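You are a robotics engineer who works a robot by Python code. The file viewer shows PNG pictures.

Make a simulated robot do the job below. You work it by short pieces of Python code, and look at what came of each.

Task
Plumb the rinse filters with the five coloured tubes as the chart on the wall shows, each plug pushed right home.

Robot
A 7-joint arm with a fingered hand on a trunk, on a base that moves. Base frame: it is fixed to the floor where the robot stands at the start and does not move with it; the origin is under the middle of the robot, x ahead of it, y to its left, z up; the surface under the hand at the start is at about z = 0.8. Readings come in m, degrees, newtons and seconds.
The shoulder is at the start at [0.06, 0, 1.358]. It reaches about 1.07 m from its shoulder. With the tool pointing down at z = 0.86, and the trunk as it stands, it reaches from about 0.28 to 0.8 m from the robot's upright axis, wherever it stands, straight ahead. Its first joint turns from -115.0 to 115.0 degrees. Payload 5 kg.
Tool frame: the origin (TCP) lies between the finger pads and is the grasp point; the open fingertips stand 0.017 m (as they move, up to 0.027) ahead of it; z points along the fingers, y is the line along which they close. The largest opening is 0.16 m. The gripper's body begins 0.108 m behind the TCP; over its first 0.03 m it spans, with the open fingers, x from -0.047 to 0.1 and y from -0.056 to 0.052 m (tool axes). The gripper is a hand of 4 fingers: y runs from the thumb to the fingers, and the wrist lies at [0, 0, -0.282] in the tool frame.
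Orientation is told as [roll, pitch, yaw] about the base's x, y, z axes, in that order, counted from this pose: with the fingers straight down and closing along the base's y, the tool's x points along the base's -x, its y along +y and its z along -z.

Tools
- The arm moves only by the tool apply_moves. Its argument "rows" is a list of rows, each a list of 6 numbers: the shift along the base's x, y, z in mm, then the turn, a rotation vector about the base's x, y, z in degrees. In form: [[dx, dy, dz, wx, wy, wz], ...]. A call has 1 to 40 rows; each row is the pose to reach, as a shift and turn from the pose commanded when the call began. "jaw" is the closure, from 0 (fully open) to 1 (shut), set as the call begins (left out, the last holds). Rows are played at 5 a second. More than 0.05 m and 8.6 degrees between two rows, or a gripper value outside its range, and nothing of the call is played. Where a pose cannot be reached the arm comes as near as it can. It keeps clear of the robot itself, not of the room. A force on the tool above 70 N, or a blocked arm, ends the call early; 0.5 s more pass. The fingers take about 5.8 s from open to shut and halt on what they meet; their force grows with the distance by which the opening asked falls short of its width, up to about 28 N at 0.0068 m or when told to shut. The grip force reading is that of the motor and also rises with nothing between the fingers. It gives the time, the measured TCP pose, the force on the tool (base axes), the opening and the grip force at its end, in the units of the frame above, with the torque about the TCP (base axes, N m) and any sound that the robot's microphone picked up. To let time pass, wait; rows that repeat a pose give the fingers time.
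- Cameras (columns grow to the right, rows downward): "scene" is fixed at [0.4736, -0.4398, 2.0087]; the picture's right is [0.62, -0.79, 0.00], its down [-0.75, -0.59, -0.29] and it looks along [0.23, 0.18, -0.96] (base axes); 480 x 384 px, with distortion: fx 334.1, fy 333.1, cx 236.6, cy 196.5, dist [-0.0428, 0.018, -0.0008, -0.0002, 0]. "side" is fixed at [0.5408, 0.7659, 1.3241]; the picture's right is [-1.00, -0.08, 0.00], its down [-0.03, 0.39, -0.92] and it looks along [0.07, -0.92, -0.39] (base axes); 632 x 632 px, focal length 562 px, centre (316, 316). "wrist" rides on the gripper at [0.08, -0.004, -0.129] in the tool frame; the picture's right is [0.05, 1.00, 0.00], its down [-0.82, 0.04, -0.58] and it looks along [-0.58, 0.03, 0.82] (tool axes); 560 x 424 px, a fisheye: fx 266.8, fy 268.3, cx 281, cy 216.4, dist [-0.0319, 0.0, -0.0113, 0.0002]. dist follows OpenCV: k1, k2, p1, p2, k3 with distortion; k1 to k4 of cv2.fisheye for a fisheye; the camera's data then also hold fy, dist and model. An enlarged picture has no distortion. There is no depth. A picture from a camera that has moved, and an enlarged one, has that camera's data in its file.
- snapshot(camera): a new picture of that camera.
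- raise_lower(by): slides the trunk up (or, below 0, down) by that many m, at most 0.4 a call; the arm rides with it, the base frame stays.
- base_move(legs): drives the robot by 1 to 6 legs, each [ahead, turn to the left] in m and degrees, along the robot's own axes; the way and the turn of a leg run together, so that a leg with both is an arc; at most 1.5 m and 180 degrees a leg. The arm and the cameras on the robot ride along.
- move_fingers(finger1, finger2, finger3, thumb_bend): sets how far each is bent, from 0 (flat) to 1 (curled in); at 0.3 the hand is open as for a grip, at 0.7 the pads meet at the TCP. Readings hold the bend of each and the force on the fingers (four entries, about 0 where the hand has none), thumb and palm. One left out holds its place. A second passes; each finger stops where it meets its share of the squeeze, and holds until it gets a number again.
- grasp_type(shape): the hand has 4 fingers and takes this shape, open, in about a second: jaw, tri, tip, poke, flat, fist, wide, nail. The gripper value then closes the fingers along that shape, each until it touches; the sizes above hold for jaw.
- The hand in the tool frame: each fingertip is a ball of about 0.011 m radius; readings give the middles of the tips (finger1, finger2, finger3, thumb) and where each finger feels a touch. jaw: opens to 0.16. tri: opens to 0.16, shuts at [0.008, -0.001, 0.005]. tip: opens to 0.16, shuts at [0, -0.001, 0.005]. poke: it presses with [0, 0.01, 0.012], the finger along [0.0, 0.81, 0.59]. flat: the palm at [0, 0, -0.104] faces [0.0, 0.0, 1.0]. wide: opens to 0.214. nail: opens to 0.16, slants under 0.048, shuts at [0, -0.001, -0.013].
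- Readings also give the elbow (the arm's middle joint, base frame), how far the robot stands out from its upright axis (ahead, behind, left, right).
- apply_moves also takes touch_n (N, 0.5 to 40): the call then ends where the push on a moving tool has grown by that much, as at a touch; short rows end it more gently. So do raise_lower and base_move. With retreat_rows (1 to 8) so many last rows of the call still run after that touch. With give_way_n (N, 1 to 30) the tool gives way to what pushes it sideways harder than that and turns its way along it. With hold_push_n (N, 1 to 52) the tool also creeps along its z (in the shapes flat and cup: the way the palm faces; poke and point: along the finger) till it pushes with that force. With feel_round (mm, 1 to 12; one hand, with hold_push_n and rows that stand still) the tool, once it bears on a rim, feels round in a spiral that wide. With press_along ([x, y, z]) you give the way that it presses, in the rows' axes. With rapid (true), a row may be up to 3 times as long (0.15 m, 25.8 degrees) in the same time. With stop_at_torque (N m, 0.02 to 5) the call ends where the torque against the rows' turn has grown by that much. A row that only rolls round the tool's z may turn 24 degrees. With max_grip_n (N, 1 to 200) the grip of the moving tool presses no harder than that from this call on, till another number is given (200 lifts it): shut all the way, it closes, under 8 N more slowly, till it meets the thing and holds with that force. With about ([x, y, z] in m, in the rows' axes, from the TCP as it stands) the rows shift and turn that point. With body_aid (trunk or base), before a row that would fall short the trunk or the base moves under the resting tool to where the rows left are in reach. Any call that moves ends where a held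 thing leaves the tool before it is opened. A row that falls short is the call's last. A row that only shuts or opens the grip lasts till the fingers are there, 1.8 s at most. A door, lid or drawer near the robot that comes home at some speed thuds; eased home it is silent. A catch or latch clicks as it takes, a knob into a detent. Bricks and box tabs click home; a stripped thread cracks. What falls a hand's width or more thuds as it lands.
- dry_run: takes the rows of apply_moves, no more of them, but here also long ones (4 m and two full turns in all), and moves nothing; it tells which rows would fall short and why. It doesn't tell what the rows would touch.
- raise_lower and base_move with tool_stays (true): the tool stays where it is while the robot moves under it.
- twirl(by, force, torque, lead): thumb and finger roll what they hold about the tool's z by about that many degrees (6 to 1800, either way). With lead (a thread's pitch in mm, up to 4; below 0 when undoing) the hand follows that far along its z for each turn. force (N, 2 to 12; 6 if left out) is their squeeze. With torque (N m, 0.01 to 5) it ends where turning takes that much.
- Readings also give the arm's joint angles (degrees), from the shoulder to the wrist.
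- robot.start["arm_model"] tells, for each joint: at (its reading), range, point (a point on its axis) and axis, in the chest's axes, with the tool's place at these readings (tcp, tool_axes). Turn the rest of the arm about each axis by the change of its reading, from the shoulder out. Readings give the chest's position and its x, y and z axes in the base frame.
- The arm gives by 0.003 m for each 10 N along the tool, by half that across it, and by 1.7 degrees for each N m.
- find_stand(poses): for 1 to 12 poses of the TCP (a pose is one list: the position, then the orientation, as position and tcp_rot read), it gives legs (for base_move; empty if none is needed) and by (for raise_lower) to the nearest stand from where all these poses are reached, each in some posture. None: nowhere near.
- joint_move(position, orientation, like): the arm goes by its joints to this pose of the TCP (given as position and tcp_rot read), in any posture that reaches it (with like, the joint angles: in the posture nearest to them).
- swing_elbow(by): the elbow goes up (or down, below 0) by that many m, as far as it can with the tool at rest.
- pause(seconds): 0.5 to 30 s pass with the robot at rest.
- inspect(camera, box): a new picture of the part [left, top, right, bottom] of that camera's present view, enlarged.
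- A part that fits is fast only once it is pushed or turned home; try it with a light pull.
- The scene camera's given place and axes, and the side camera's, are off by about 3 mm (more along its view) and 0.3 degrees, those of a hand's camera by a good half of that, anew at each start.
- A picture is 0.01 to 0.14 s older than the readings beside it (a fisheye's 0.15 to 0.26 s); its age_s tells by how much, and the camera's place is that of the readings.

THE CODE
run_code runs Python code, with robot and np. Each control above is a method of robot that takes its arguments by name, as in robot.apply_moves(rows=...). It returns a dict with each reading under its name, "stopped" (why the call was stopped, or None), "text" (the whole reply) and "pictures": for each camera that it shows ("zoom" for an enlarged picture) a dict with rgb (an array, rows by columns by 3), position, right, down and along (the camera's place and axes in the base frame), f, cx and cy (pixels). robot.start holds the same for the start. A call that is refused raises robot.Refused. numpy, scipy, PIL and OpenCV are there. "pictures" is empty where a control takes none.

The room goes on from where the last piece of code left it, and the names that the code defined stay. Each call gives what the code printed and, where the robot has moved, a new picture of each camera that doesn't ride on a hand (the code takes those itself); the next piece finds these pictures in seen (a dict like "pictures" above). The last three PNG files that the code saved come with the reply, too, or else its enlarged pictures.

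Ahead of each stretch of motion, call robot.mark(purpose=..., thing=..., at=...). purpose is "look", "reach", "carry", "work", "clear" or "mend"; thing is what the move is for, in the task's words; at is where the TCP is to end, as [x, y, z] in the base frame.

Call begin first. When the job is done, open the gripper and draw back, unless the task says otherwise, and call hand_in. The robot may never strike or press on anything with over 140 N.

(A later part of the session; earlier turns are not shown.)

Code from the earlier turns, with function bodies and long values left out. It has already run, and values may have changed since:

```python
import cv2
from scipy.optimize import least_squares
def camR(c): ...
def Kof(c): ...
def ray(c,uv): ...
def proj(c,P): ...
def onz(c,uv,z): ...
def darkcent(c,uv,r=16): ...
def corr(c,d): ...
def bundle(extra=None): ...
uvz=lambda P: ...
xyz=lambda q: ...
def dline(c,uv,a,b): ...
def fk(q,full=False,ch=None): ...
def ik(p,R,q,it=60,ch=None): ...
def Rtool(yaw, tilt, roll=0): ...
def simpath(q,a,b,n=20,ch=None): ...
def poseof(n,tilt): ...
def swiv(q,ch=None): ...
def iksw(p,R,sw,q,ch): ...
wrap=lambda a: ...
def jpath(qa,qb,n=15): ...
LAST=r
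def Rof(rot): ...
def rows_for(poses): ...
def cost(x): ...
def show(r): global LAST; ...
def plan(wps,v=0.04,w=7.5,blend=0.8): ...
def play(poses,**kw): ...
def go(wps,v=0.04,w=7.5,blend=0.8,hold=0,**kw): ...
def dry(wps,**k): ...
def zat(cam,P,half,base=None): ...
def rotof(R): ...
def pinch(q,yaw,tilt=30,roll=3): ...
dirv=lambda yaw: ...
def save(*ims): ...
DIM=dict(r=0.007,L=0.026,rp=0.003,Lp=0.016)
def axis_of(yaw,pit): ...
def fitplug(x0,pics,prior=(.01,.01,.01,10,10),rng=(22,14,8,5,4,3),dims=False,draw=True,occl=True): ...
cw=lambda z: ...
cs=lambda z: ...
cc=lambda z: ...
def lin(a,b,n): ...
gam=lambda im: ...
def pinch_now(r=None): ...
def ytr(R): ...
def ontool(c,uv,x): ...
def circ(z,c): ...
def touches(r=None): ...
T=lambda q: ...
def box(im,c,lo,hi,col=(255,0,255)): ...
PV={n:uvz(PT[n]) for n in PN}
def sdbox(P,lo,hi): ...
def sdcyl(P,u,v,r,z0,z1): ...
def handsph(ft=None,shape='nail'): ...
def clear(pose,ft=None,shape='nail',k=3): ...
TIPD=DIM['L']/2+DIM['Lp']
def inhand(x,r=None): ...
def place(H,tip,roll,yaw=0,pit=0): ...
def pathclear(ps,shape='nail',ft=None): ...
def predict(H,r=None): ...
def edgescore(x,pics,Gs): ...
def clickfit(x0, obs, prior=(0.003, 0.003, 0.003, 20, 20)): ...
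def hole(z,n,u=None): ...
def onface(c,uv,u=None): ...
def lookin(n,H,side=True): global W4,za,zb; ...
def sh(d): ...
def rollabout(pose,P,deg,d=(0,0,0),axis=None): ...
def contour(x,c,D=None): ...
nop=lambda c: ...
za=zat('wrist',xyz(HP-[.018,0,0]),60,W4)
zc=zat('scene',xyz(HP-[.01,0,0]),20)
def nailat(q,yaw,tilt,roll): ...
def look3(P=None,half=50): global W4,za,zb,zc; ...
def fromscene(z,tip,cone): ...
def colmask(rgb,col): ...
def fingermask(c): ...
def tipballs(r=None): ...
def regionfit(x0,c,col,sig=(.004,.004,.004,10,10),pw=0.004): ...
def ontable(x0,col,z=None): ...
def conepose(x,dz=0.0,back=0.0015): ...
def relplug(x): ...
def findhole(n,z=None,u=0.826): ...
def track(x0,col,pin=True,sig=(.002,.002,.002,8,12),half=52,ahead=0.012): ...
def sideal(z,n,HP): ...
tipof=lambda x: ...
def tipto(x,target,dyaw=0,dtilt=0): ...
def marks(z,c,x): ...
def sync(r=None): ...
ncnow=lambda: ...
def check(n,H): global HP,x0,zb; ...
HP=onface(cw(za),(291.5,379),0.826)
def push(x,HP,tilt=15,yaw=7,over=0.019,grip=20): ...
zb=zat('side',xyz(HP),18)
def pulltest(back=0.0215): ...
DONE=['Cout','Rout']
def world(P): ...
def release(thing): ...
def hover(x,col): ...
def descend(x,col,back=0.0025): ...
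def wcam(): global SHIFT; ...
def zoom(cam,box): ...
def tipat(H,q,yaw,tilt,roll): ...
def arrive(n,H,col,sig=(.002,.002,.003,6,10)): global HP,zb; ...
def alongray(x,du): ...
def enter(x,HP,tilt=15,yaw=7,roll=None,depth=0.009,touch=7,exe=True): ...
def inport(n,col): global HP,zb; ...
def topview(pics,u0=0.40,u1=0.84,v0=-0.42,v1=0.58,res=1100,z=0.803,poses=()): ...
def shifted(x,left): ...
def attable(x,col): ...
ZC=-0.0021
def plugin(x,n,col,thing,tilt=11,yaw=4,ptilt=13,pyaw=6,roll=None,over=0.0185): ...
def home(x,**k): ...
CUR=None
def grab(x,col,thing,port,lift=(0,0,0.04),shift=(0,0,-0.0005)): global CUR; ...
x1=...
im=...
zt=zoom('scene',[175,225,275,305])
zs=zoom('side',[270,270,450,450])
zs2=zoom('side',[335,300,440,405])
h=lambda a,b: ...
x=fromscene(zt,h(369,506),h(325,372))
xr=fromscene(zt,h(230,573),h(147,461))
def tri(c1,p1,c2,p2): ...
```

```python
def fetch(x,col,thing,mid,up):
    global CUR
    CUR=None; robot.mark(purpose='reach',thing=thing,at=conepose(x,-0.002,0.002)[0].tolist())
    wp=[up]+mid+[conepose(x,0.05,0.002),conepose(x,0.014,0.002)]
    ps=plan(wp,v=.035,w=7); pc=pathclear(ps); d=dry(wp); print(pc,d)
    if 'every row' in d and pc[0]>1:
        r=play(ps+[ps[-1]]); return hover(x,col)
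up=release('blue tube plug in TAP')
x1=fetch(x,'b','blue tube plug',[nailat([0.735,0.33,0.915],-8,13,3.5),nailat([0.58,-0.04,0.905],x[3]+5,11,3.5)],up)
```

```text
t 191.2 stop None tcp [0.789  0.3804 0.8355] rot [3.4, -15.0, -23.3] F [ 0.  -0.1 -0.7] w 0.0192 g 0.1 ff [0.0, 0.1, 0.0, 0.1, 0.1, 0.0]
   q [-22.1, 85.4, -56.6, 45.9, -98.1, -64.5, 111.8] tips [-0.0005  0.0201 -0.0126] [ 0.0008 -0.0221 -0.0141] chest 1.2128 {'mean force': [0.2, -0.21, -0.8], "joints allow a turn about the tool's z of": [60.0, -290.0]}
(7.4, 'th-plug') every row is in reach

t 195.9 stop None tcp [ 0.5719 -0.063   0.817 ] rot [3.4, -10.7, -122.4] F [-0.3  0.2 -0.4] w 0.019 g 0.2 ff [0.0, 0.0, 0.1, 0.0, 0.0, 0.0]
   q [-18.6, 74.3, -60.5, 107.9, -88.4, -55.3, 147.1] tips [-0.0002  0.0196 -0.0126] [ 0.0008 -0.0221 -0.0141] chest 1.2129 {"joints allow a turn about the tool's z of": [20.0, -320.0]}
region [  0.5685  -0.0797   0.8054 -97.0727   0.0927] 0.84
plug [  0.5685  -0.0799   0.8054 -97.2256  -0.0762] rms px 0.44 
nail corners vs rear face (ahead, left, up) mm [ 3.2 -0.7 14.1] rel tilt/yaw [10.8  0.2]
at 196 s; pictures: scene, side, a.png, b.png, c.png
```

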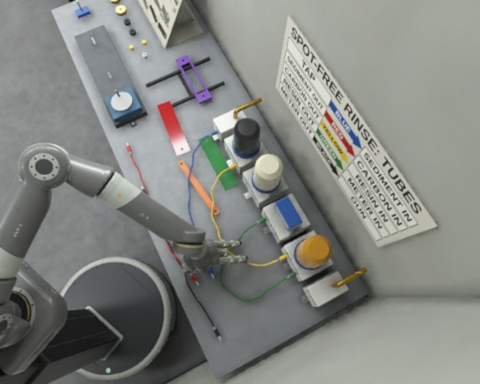

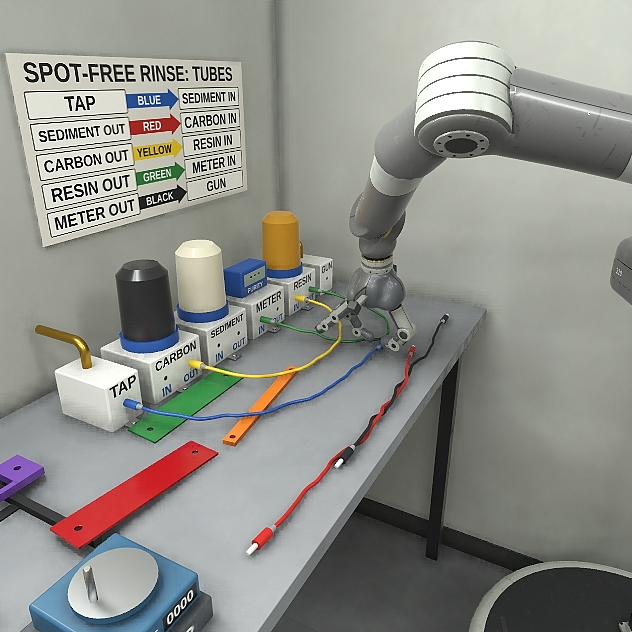

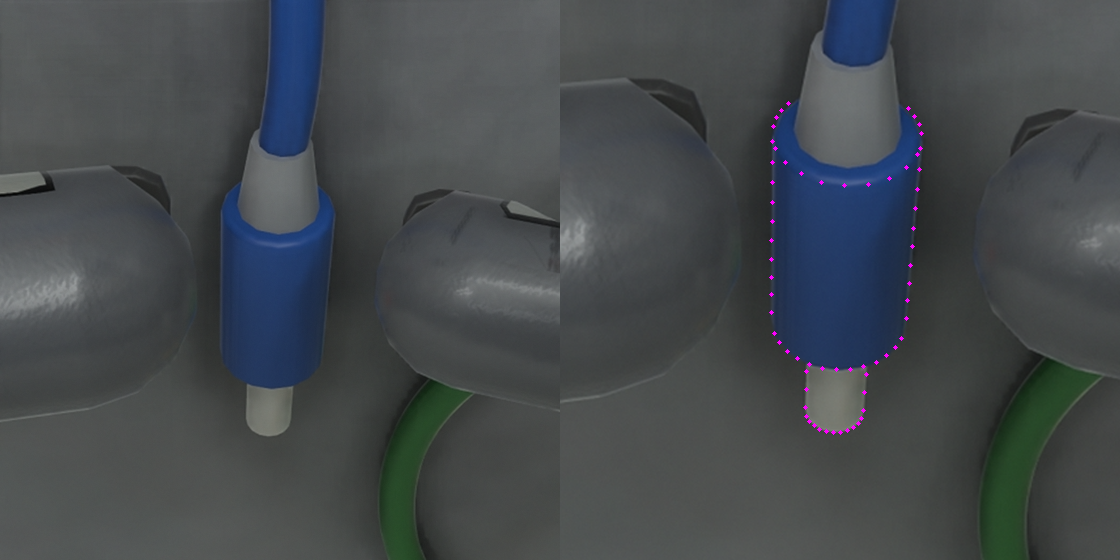

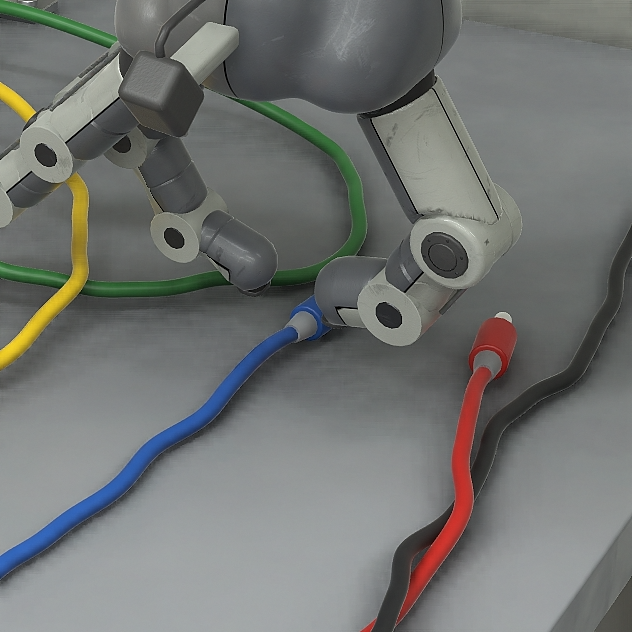

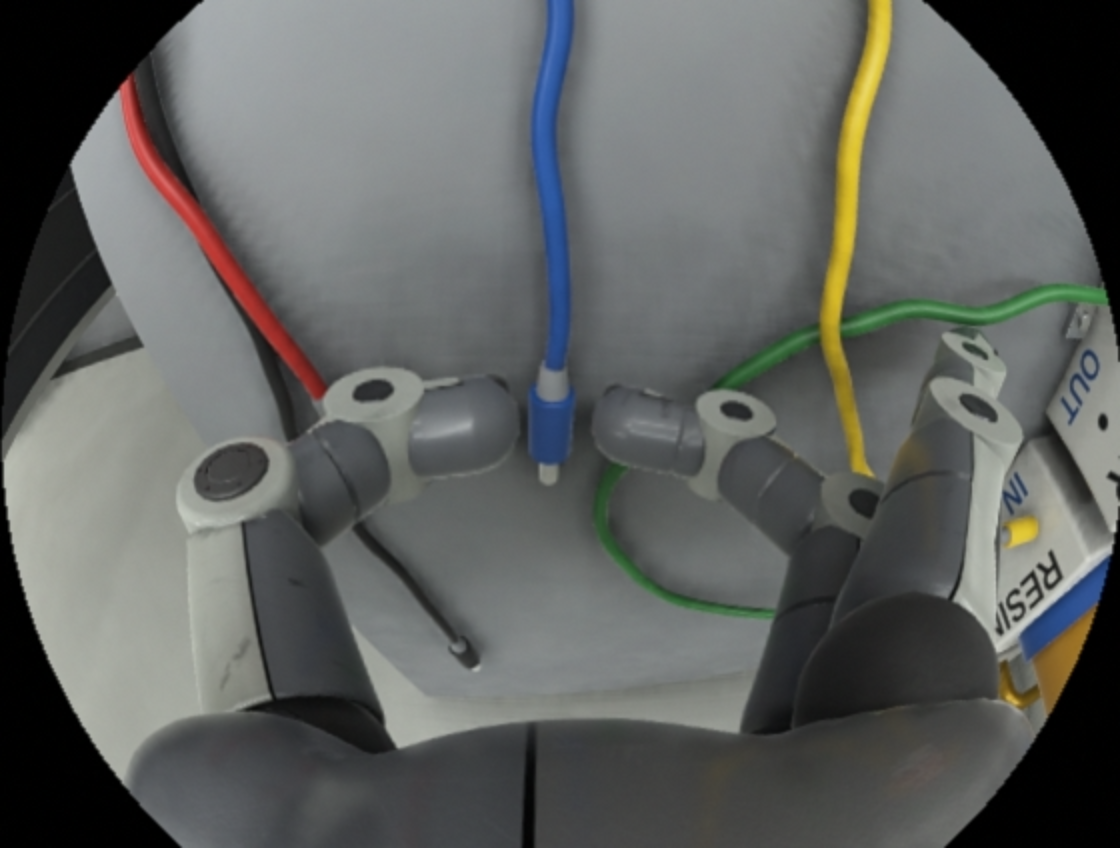

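```python
x1=descend(x1,'b',back=0.0012)
```

```text
t 198.1 stop stopped in row 7: the force on the tool changed by as much as was asked; the commanded pose now lies on the row's line, as far along as the tool got tcp [ 0.5729 -0.0587  0.7994] rot [3.4, -11.0, -122.4] F [-0.6  0.5  0.7] w 0.0188 g 0.0 ff [0.0, 0.2, 0.1, 0.0, 0.8, 0.1]
   q [-18.6, 75.9, -59.1, 106.9, -87.9, -54.0, 147.6] tips [-0.0002  0.0196 -0.0126] [ 0.0008 -0.0221 -0.0141] chest 1.2129 {'touch': [None, None, None, [0.0082, -0.0227, -0.0031]], "joints allow a turn about the tool's z of": [20.0, -320.0], 'stopped in row 7': "the force on the tool changed by as much as was asked; the commanded pose now lies on the row's line, as far along as the tool got"}
[None, None, None, array([ 0.5518, -0.0467,  0.8002])]
region [  0.5684  -0.0791   0.8055 -97.3196   0.0599] 0.81
plug [  0.5683  -0.0793   0.8055 -97.3464  -0.0628] rms px 0.43 
nail corners vs rear face (ahead, left, up) mm [-0.9  0.  -3.2] rel tilt/yaw [11.2  0.2]
at 198 s; pictures: scene, side, a.png, b.png, c.png
```

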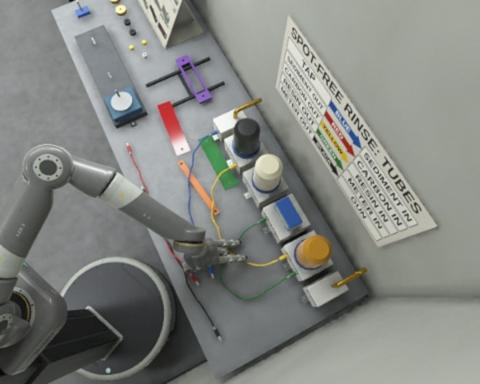

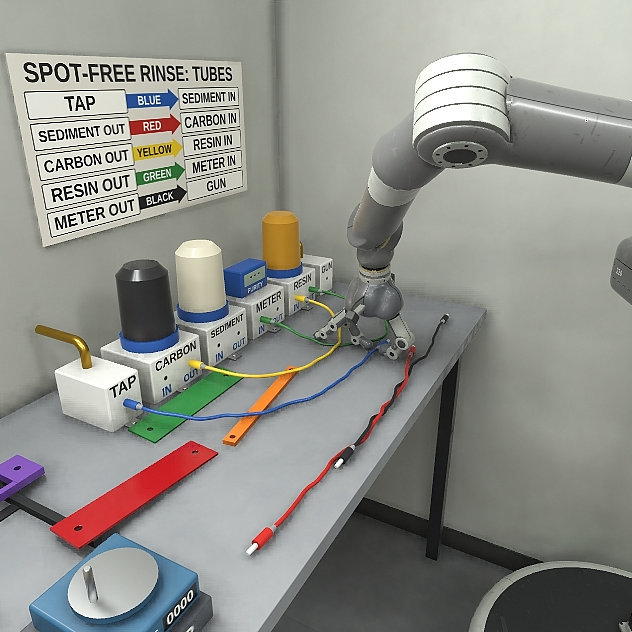

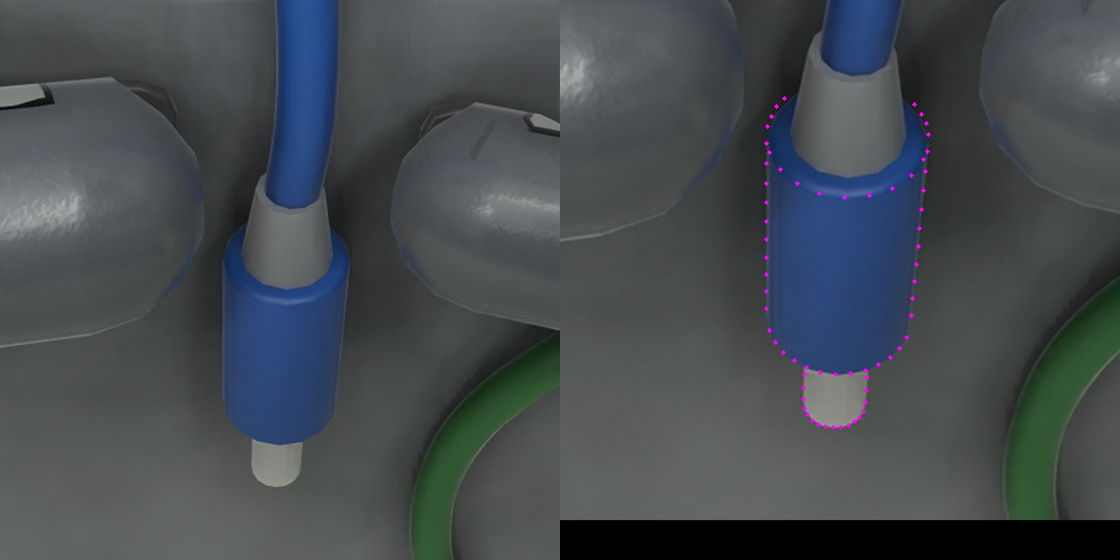

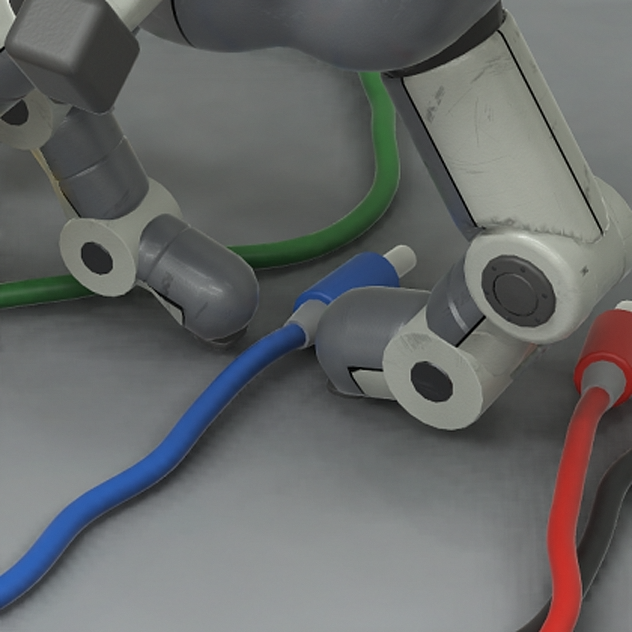

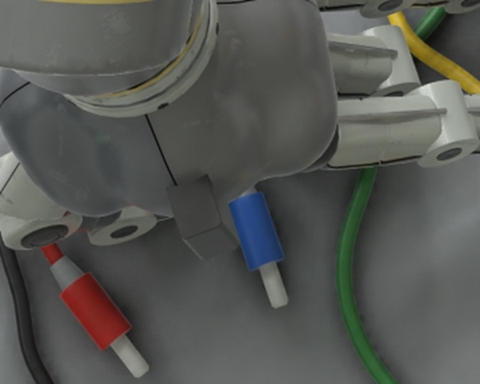

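```python
xg=grab(x1,'b','blue tube plug to SEDIMENT IN','Sin',lift=(0,0.004,0.045),shift=(0,0,0.0003))
print(LAST['fingertips'])
if xg is not None:
    H=inhand(xg); print(H)
    for yaw,tilt,roll in[(3,11,3),(3,11,10),(3,11,14),(6,13,3),(6,13,8),(6,13,12),(6,13,15),(9,13,8),(9,13,12),(6,15,12)]:
        print(yaw,tilt,roll,clear(nailat([0.802,PV['Sin'][1],0.837],yaw,tilt,roll),k=4))
```

```text
t 199.8 stop None tcp [ 0.5729 -0.0588  0.7998] rot [3.4, -11.1, -122.4] F [ 1.1 -0.6  1.7] w 0.0001 g 5.1 ff [0.8, 1.4, 0.0, 0.0, 2.3, 0.0]
   q [-18.6, 75.9, -59.1, 106.9, -87.9, -54.0, 147.6] tips [-0.0004  0.0089 -0.0112] [-0.0008 -0.0146 -0.014 ] chest 1.2129 {'touch': [[0.0319, 0.1163, 0.0013], [-0.0033, 0.0016, -0.0066], None, [-0.0032, -0.0048, -0.0083]], "joints allow a turn about the tool's z of": [20.0, -320.0]}
[array([ 0.6925, -0.0432,  0.7992]), array([ 0.5739, -0.0609,  0.807 ]), None, array([ 0.5675, -0.0596,  0.8083])]
sep 0.0235
t 201.1 stop None tcp [ 0.5727 -0.0557  0.8451] rot [3.3, -11.2, -122.4] F [-0.3 -0.5  0.5] w 0.0001 g 5.0 ff [0.1, 1.2, 0.0, 0.0, 1.4, 0.0]
   q [-20.7, 71.7, -62.7, 108.9, -91.8, -56.9, 150.3] tips [-0.0004  0.0089 -0.0112] [-0.0008 -0.0145 -0.0141] chest 1.2129 {'touch': [None, [-0.0029, 0.0013, -0.0072], None, [-0.0027, -0.0051, -0.007]], "joints allow a turn about the tool's z of": [20.0, -320.0]}
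[None, array([ 0.5733, -0.0572,  0.8528]), None, array([ 0.567 , -0.0563,  0.8522])]
region [  0.5687  -0.0847   0.8427 -91.5312  -1.9475] 0.44
plug [  0.5685  -0.0839   0.8436 -92.0291  -3.6088] rms px 0.36 
nail corners vs rear face (ahead, left, up) mm [-8.4  0.5  3.1] rel tilt/yaw [15.1  5.2]
pin tip [ 0.5675 -0.1127  0.8418]
[[0.0296, 0.1021, 0.002], [-0.0004, 0.0089, -0.0112], [-0.0292, 0.1022, 0.0014], [-0.0008, -0.0145, -0.0141]]
(array([-0.0555,  0.0019,  0.0152]), array([-0.9614,  0.0908,  0.2597]))
3 11 3 [('f3-block', -2.7), ('f3-plug', 3.0), ('fin-can', 4.9), ('f3-can', 13.3)]
3 11 10 [('f3-block', -3.0), ('fin-can', -1.8), ('f3-plug', 8.3), ('f3-can', 11.0)]
3 11 14 [('fin-can', -3.7), ('f3-block', -3.1), ('f3-can', 11.7), ('f3-plug', 12.8)]
6 13 3 [('f3-block', 2.8), ('f3-plug', 3.8), ('fin-can', 9.3), ('th-block', 16.1)]
6 13 8 [('f3-block', 2.5), ('fin-can', 3.7), ('f3-plug', 7.4), ('f3-can', 15.8)]
6 13 12 [('fin-can', 0.6), ('f3-block', 2.3), ('f3-plug', 11.3), ('th-block', 15.9)]
6 13 15 [('fin-can', -0.9), ('f3-block', 2.0), ('f3-plug', 14.8), ('f3-can', 15.4)]
9 13 8 [('fin-can', 3.5), ('f3-block', 7.2), ('f3-plug', 7.7), ('th-block', 13.9)]
9 13 12 [('fin-can', -0.3), ('f3-block', 6.7), ('f3-plug', 11.6), ('th-block', 13.8)]
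6 15 12 [('f3-block', 3.1), ('fin-can', 5.0), ('f3-plug', 11.8), ('th-block', 16.5)]
at 201 s; pictures: scene, side, a.png, b.png, c.png
```

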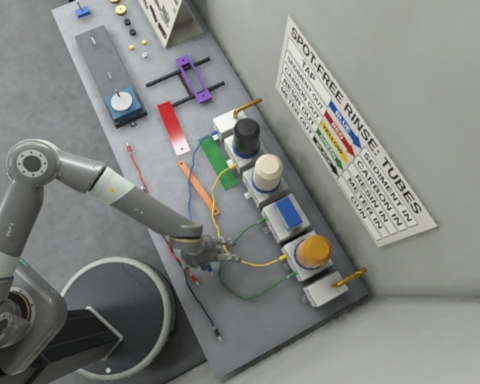

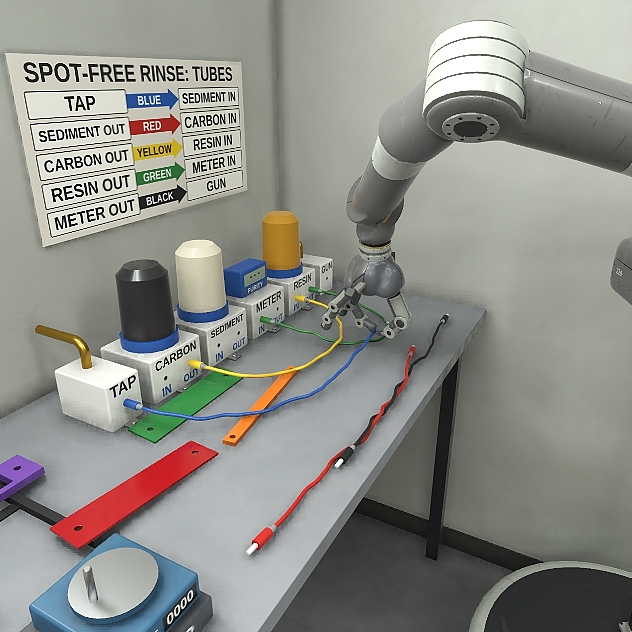

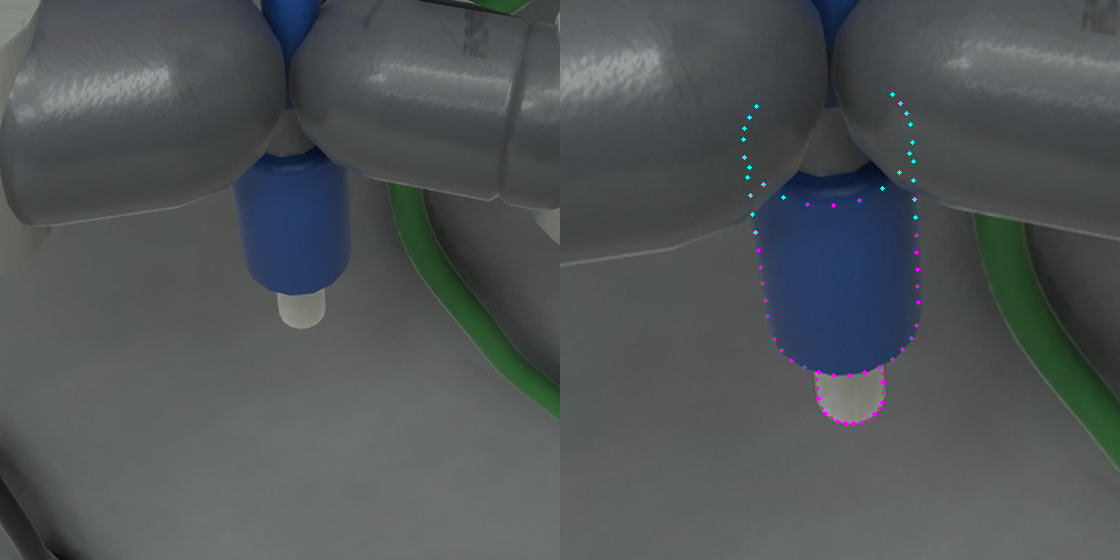

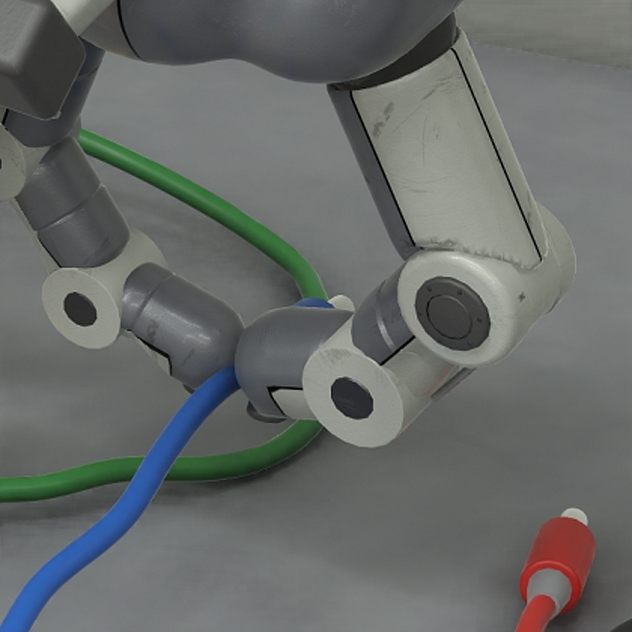

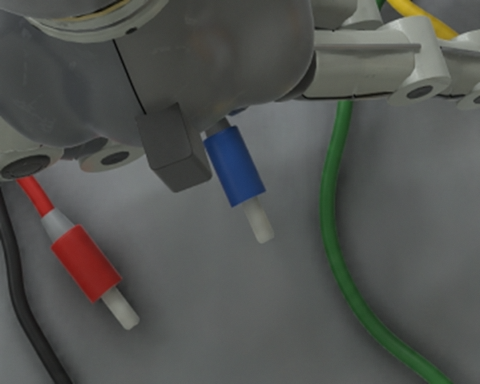

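```python
def fixH(x):
    R=Rof(LAST['tcp_rot']); o=uvz(cw(za)['position']); a=uvz(axis_of(x[3],x[4])); best=[]
    for k in np.linspace(.94,1.05,221):
        C=o+(x[:3]-o)*k; ct=R.T@(xyz(C)-LAST['position']); at=R.T@xyz(a); best.append((abs((ct+at*(-0.005-ct[0])/at[0])[2]-ZC),k))
    k=min(best)[1]; return inhand(np.r_[o+(x[:3]-o)*k,x[3:]])
H=fixH(xg); print(H)
wp=[tipat(H,[0.60,-0.06,0.895],-80,10,4),tipat(H,[0.775,0.135,0.89],-4,8,6),tipat(H,PV['Sin']+[-0.02,0.002,0.01],2,7,6),tipat(H,PV['Sin']+[-0.009,0.002,-0.001],2,7,6)]
ps=plan(wp,v=.022,w=6); print(pathclear(ps)); d=dry(wp); print(d)
if 'every row' in d and pathclear(ps)[0]>2:
    r=play(ps+[ps[-1]]); x1=arrive('Sin',H,'b'); print(LAST['fingertips'])
```

```text
(array([-0.0516,  0.0018,  0.0105]), array([-0.9614,  0.0908,  0.2597]))
(6.4, 'f3-plug')
every row is in reach

t 205.9 stop None tcp [0.764  0.1325 0.8401] rot [6.5, -7.1, -22.9] F [ 0.4 -0.2 -0.3] w 0.0001 g 5.0 ff [0.0, 1.3, 0.1, 0.1, 1.5, 0.1]
   q [-9.0, 75.3, -51.5, 69.5, -91.5, -68.4, 78.8] tips [-0.0004  0.0089 -0.0112] [-0.0008 -0.0145 -0.0141] chest 1.2128 {'touch': [None, [-0.0035, 0.0009, -0.0069], None, [-0.004, -0.0047, -0.0071]], "joints allow a turn about the tool's z of": [90.0, -250.0]}
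hole [0.826  0.1355 0.8373] score 0.85 px [300.3619 355.5299]
region [ 0.7903  0.132   0.8385  7.9357 -6.8562] 0.45
plug [ 0.7895  0.1321  0.8384  7.6817 -2.1248] rms px 0.41 
depth factor 0.965
plug [ 0.7853  0.1313  0.8419  7.735  -3.0403] rms px 0.46 
nail corners vs rear face (ahead, left, up) mm [ 0.   0.2 -0.5] rel tilt/yaw [10.7  5.4]
tip-hole [-0.0121 -0.0002  0.0031] (array([-0.7, -1.5,  0.8]), array([-0.6,  0.8, -0.4]), array([ 0.7,  0.3, -0.2]))
[[0.0298, 0.1038, 0.001], [-0.0004, 0.0089, -0.0112], [-0.0304, 0.1034, 0.0003], [-0.0008, -0.0145, -0.0141]]
at 206 s; pictures: scene, side, a.png, b.png, c.png
```

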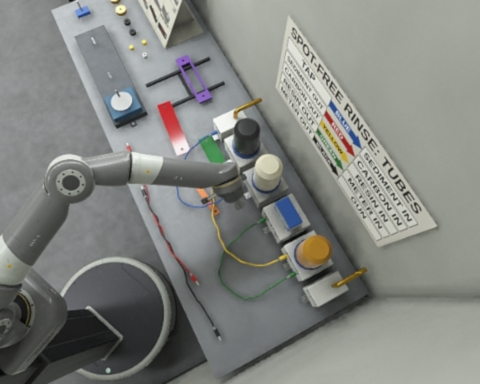

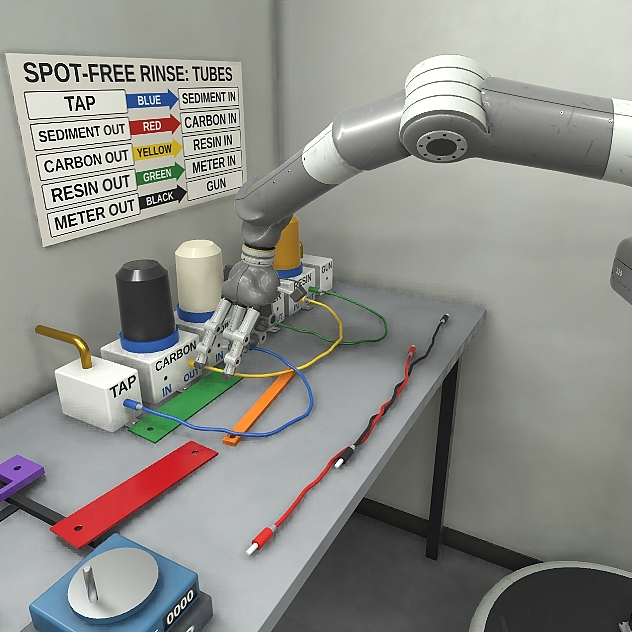

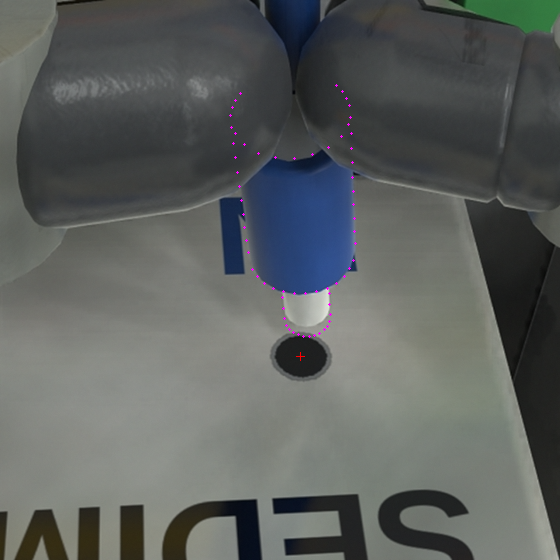

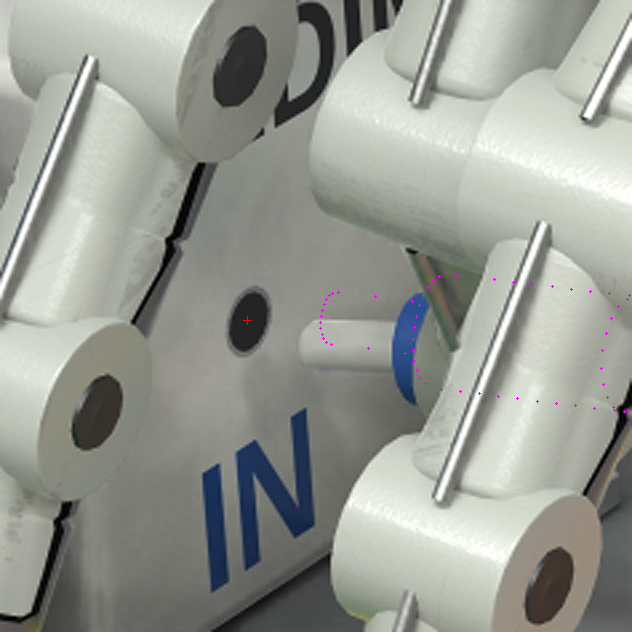

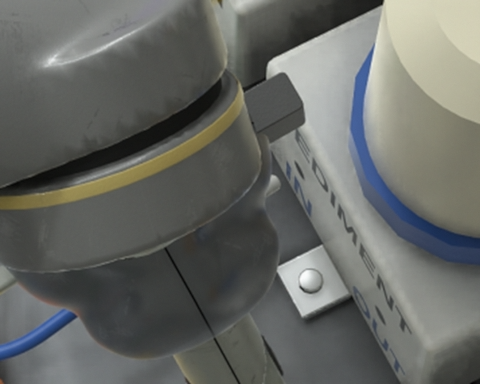

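```python
c=cw(za); c2=sideal(zb,'Sin',HP)
xc=clickfit(x1,[(c,'rear',(297,176)),(c,'front',(303,294)),(c,'tip',(307,327)),(c2,TIPD,(310,345)),(c2,DIM['L']/2,(415,347))],prior=(.006,.003,.006,10,10))
print(xc,tipof(xc)-HP); relplug(xc)
save(marks(za,c,xc),marks(zb,c2,xc))
enter(xc,HP,tilt=12,yaw=4,roll=5,exe=False)
```

```text
[ 0.7886  0.132   0.84    6.9794 -7.7437] [-0.009   0.     -0.0011]
nail corners vs rear face (ahead, left, up) mm [-3.5 -0.2 -0.1] rel tilt/yaw [15.3  4. ]
(6.9, 'f3-plug') [('f3-block', 1.4), ('f3-plug', 8.2), ('fin-can', 8.5)]
at 206 s; pictures: a.png, b.png
```

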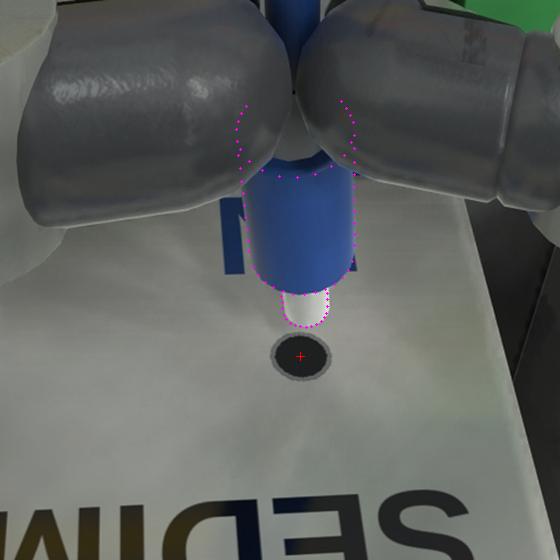

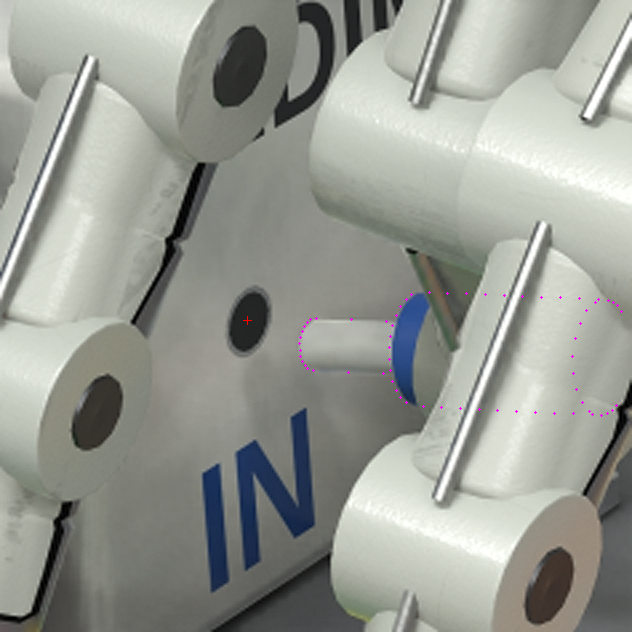

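```python
x2,im=plugin(xc,'Sin','b','blue tube plug into SEDIMENT IN',tilt=12,yaw=4,ptilt=14,pyaw=7,roll=5,over=0.0185)
if im is not None: look3(HP-[.016,0,0],52); save(za,im,zc)
print(DONE)
```

```text
(6.9, 'f3-plug') [('f3-block', 1.4), ('f3-plug', 8.2), ('fin-can', 8.5)]
t 208.0 stop None tcp [0.781  0.1346 0.8356] rot [5.1, -11.7, -21.1] F [-4.7  0.3 -0.3] w 0.0001 g 11.9 ff [0.0, 3.5, 0.4, 0.0, 7.0, 0.0]
   q [-10.7, 76.7, -53.1, 70.2, -88.9, -63.6, 73.5] tips [-0.0004  0.0089 -0.0112] [-0.0008 -0.0145 -0.0141] chest 1.2126 {'touch': [None, [-0.0016, 0.0019, -0.0077], [-0.029, 0.0897, 0.0064], [-0.0053, -0.0048, -0.0044]], "joints allow a turn about the tool's z of": [90.0, -240.0]}
[None, array([0.7809, 0.1358, 0.8436]), array([0.804 , 0.2259, 0.843 ]), array([0.7856, 0.1297, 0.8405])]
hole [0.826  0.1351 0.8384] score 0.30 px [270.3855 353.8425]
from grip and hole [ 0.8032  0.1335  0.8385  3.897  -0.1523]
plug [ 0.8041  0.1334  0.8385  3.629  -0.0907] rms px 0.35 
nail corners vs rear face (ahead, left, up) mm [-2.3  0.6 -0.6] rel tilt/yaw [11.8 -0.6]
tip-hole [0.0069 0.0002 0.    ]
rear off [-0.0024  0.0001] to go 0.008988238407483085 [('f3-plug', 3.2), ('f3-block', 5.2), ('fin-can', 11.7)]
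t 210.9 stop None tcp [0.7937 0.1385 0.8318] rot [4.7, -13.4, -18.2] F [-42.8  -0.7   0.2] w 0.0001 g 19.9 ff [0.0, 18.3, 0.8, 0.0, 40.9, 0.0]
   q [-9.4, 78.1, -52.7, 67.1, -88.5, -62.6, 71.1] tips [-0.0002  0.0084 -0.0126] [-0.0008 -0.0145 -0.0141] chest 1.2144 {'touch': [None, [0.0, 0.0026, -0.0094], [-0.0284, 0.0862, 0.0039], [-0.0048, -0.0063, -0.0046]], "joints allow a turn about the tool's z of": [100.0, -240.0], 'heard': 'snap'}
[None, array([0.7913, 0.14  , 0.8411]), array([0.8113, 0.2271, 0.8415]), array([0.7981, 0.1322, 0.8369])]
t 212.2 stop None tcp [0.7896 0.1376 0.8342] rot [4.9, -14.2, -18.5] F [ 5.2 -1.2 -0.9] w 0.0001 g 20.0 ff [0.0, 4.7, 0.2, 0.1, 11.3, 0.0]
   q [-10.9, 76.5, -52.6, 71.1, -87.4, -60.8, 68.1] tips [ 0.0011  0.0081 -0.0129] [ 0.0008 -0.0136 -0.0131] chest 1.2121 {'touch': [None, [-0.0055, 0.0007, -0.0039], [-0.0286, 0.084, 0.0049], [-0.0046, -0.0055, -0.0041]], "joints allow a turn about the tool's z of": [100.0, -240.0]}
['Cout', 'Rout', 'Rin', 'Min', 'tap', 'Sin']
at 212 s; pictures: scene, side, a.png, b.png, c.png
```

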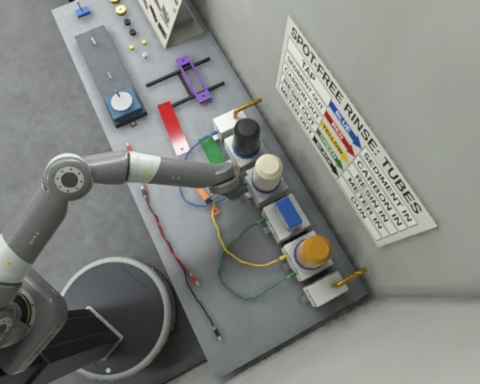

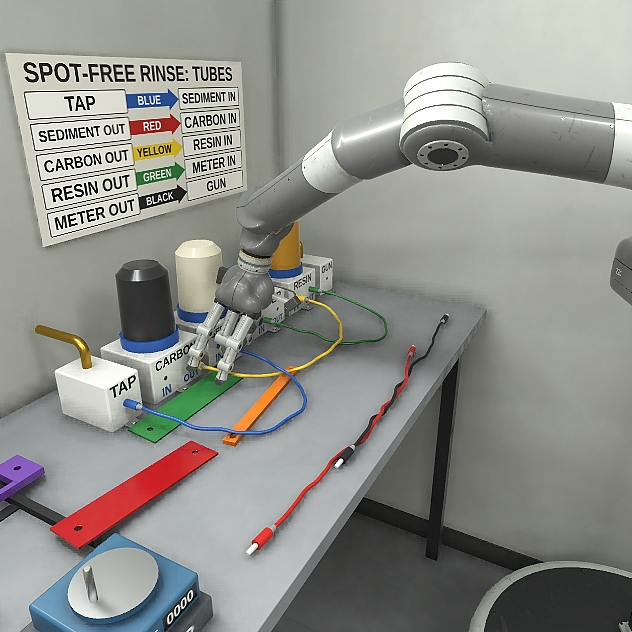

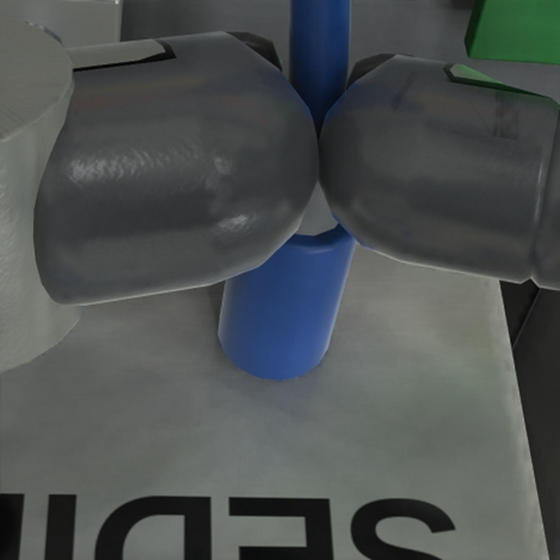

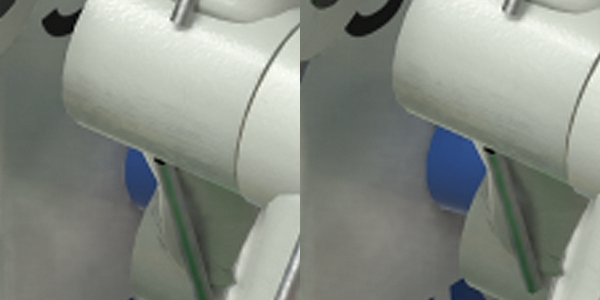

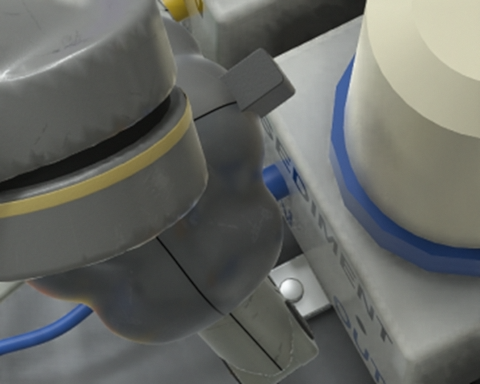

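```python
zt=zoom('scene',[160,265,260,345]); zt2=zoom('scene',[115,190,225,278]); zs=zoom('side',[305,335,455,485]); zs2=zoom('side',[235,430,375,570])
save(cv2.resize(np.hstack([zt['rgb'],zt2['rgb']]),None,fx=2,fy=2,interpolation=cv2.INTER_CUBIC),zs,zs2)
```

```text
at 212 s; pictures: a.png, b.png, c.png
```

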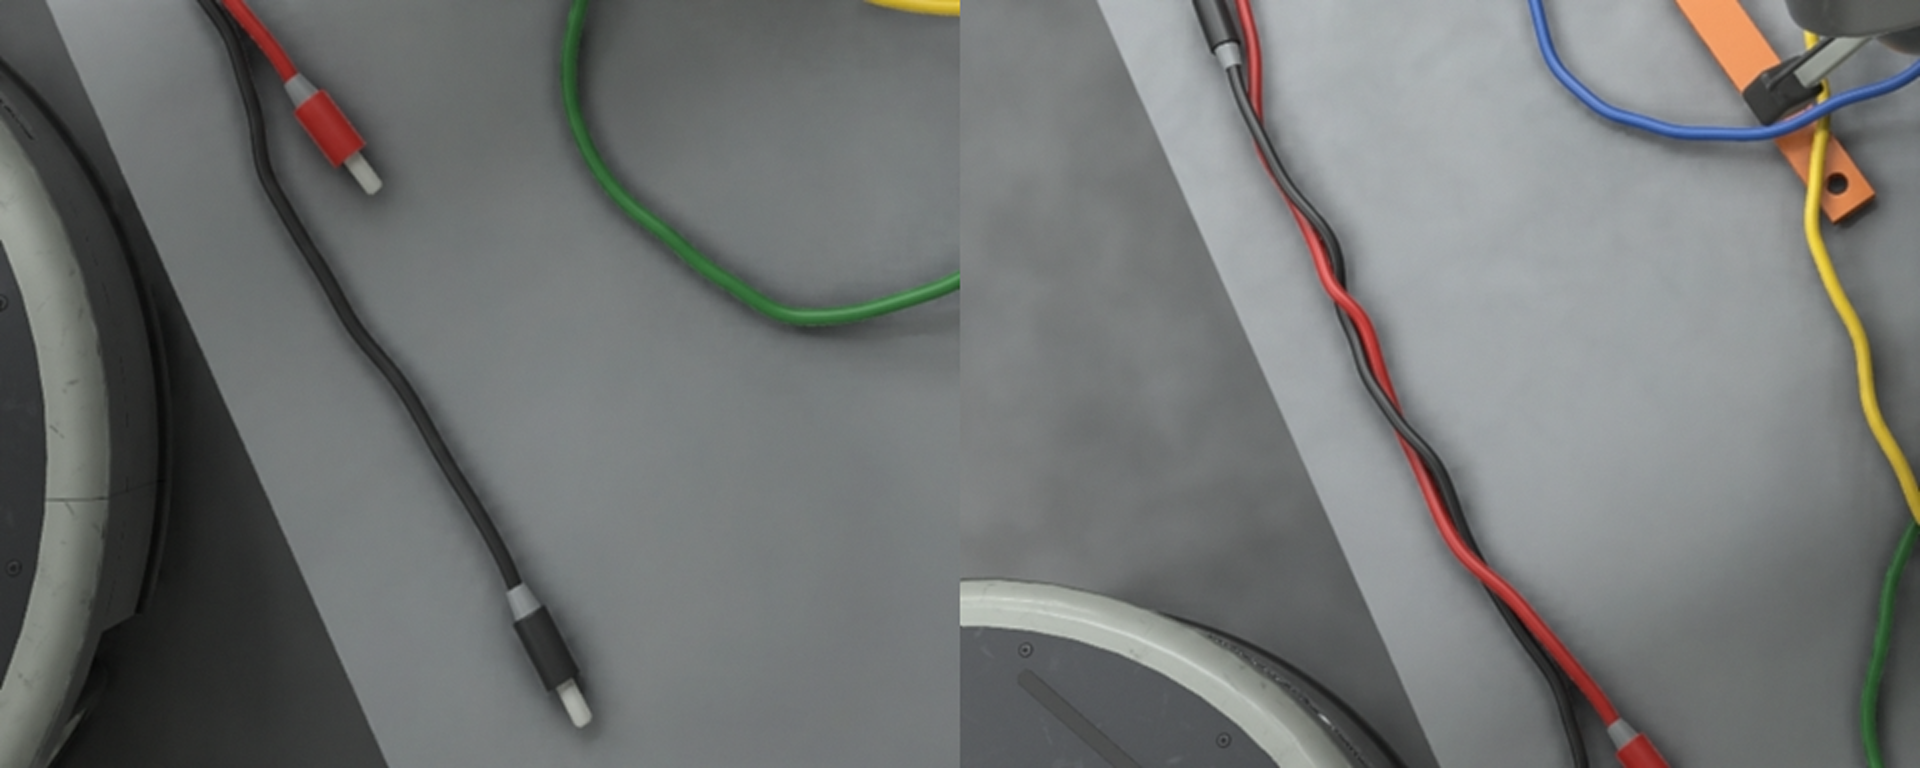

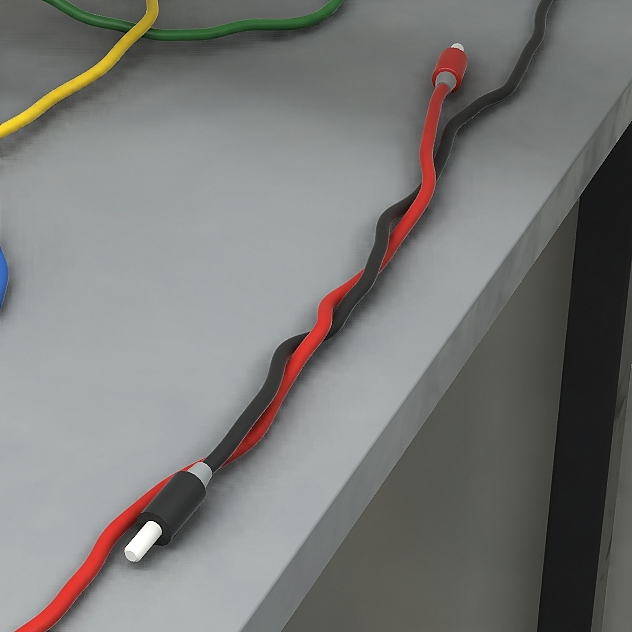

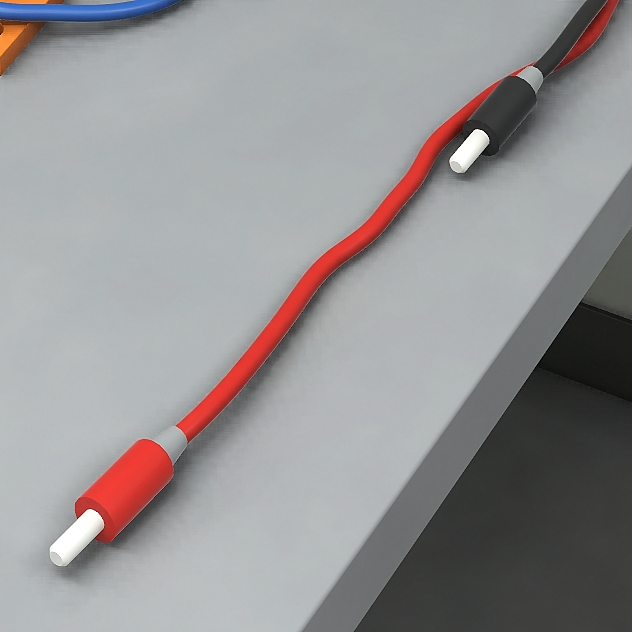

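```python
print({k:v for k,v in LAST.items() if k not in('pictures','text')})
x=fromscene(zt,h(584,724),h(517,589)); print(x)
FTS=np.array(LAST['fingertips']); _c=CUR; CUR='gun'
for yaw,tilt,roll in[(0,8,6),(3,12,6),(6,14,5),(6,14,7),(6,18,7),(6,22,7),(4,18,8),(0,18,8),(6,18,0),(6,18,-4)]:
    P=nailat([0.802,PV['gun'][1],0.837],yaw,tilt,roll)
    print(yaw,tilt,roll,clear(P,k=4),uvz(P[0]+P[1]@FTS[2]).round(4))
CUR=_c
for t in (8,12,15,18):
    print(t,dry([nailat([0.70,0.1,0.9],0,12,3),nailat([0.70,-0.3,0.9],0,t,6),nailat([0.775,-0.326,0.84],0,t,6),nailat([0.8185,-0.326,0.837],5,t+5,6)]))
```

```text
{'stopped': None, 'clock': 212.2, 'position': array([ 0.7758, -0.1981,  0.8338]), 'tcp_rot': array([  4.8678, -14.2328, -18.5048]), 'wrist_force': [4.3, -3.2, -0.9], 'torque': [0.04, 0.04, -0.07], 'width': 0.0001, 'gripper_force': 20.0, 'shape': 'nail', 'bend': [0.27, 0.75, 0.27, 0.85], 'finger forces': [0.0, 4.7, 0.2, 0.1, 11.3, 0.0], 'fingertips': [[0.0304, 0.0956, 0.0042], [0.0011, 0.0081, -0.0129], [-0.0299, 0.0948, 0.0039], [0.0008, -0.0136, -0.0131]], 'touch': [None, [-0.0055, 0.0007, -0.0039], [-0.0286, 0.084, 0.0049], [-0.0046, -0.0055, -0.0041]], 'joint angles': [-10.9, 76.5, -52.6, 71.1, -87.4, -60.8, 68.1], 'elbow': [0.4383, 0.0411, 1.2813], "joints allow a turn about the tool's z of": [100.0, -240.0], 'trunk travel left (down, up)': [-0.822, 0.168], 'robot x, y, heading': [-0.0005, 0.0017, -0.1], 'stands out': [0.848, 0.302, 0.345, 0.345], 'chest position': [0.0007, 0.0005, 1.2121], 'chest axes': [[1.0, -0.0003, -0.0005], [0.0003, 1.0, 0.0002], [0.0005, -0.0002, 1.0]], 'raw': array([ 0.7764, -0.199 ,  0.8342]), 'est': (array([-0.2,  0. ,  1.1]), array([ 0.9, -0.6,  0.4]), array([-0.4,  0.3, -0.7]))}
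len 0.05097843406041673
[  0.4945  -0.2821   0.8058 -88.6398   0.    ]
0 8 6 [('f3-plug', -10.2), ('f3-block', -9.7), ('f1-plug', 12.9), ('f3-can', 13.9)] [ 0.8243 -0.2293  0.8455]
3 12 6 [('f3-plug', -8.4), ('f3-block', -3.8), ('f1-plug', 17.1), ('f3-can', 17.6)] [ 0.8193 -0.2284  0.8471]
6 14 5 [('f3-plug', -8.7), ('f3-block', 1.3), ('th-block', 18.0), ('wrist-wall', 18.8)] [ 0.8142 -0.2276  0.8462]
6 14 7 [('f3-plug', -6.0), ('f3-block', 1.3), ('wrist-wall', 9.5), ('th-block', 18.0)] [ 0.8142 -0.2279  0.8495]
6 18 7 [('f3-plug', -4.6), ('f3-block', 1.4), ('wrist-wall', 8.2), ('th-block', 19.1)] [ 0.8141 -0.2281  0.8511]
6 22 7 [('f3-plug', -3.2), ('f3-block', 1.5), ('wrist-wall', 7.2), ('f1-table', 18.5)] [ 0.814  -0.2283  0.8526]
4 18 8 [('f3-plug', -3.3), ('f3-block', -2.1), ('wrist-wall', 6.9), ('f1-plug', 17.3)] [ 0.8176 -0.2289  0.8527]
0 18 8 [('f3-block', -8.8), ('f3-plug', -3.6), ('f1-plug', 10.7), ('wrist-wall', 13.4)] [ 0.8243 -0.2302  0.8527]
6 18 0 [('f3-plug', -12.3), ('f3-block', 1.5), ('f1-table', 8.9), ('th-block', 19.1)] [ 0.814  -0.2271  0.8393]
6 18 -4 [('f3-plug', -13.3), ('f3-block', 1.5), ('f1-table', 2.1), ('th-block', 19.2)] [ 0.814  -0.2272  0.8325]
8 would fall short: row 18, 19 (row 18: the arm is stretched; short by 0.019 m and 2.0 degrees; no clear posture reaches the last pose from here; it does with the base 0.2 m ahead and 0.0 to the left; it does with the tool turned by [-10.0, -28.0, -3.0] degrees about the base axes; with body_aid the robot looks for a place from which the rows are in reach)

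12 every row is in reach

15 every row is in reach

18 every row is in reach
at 212 s; pictures: scene, side
```

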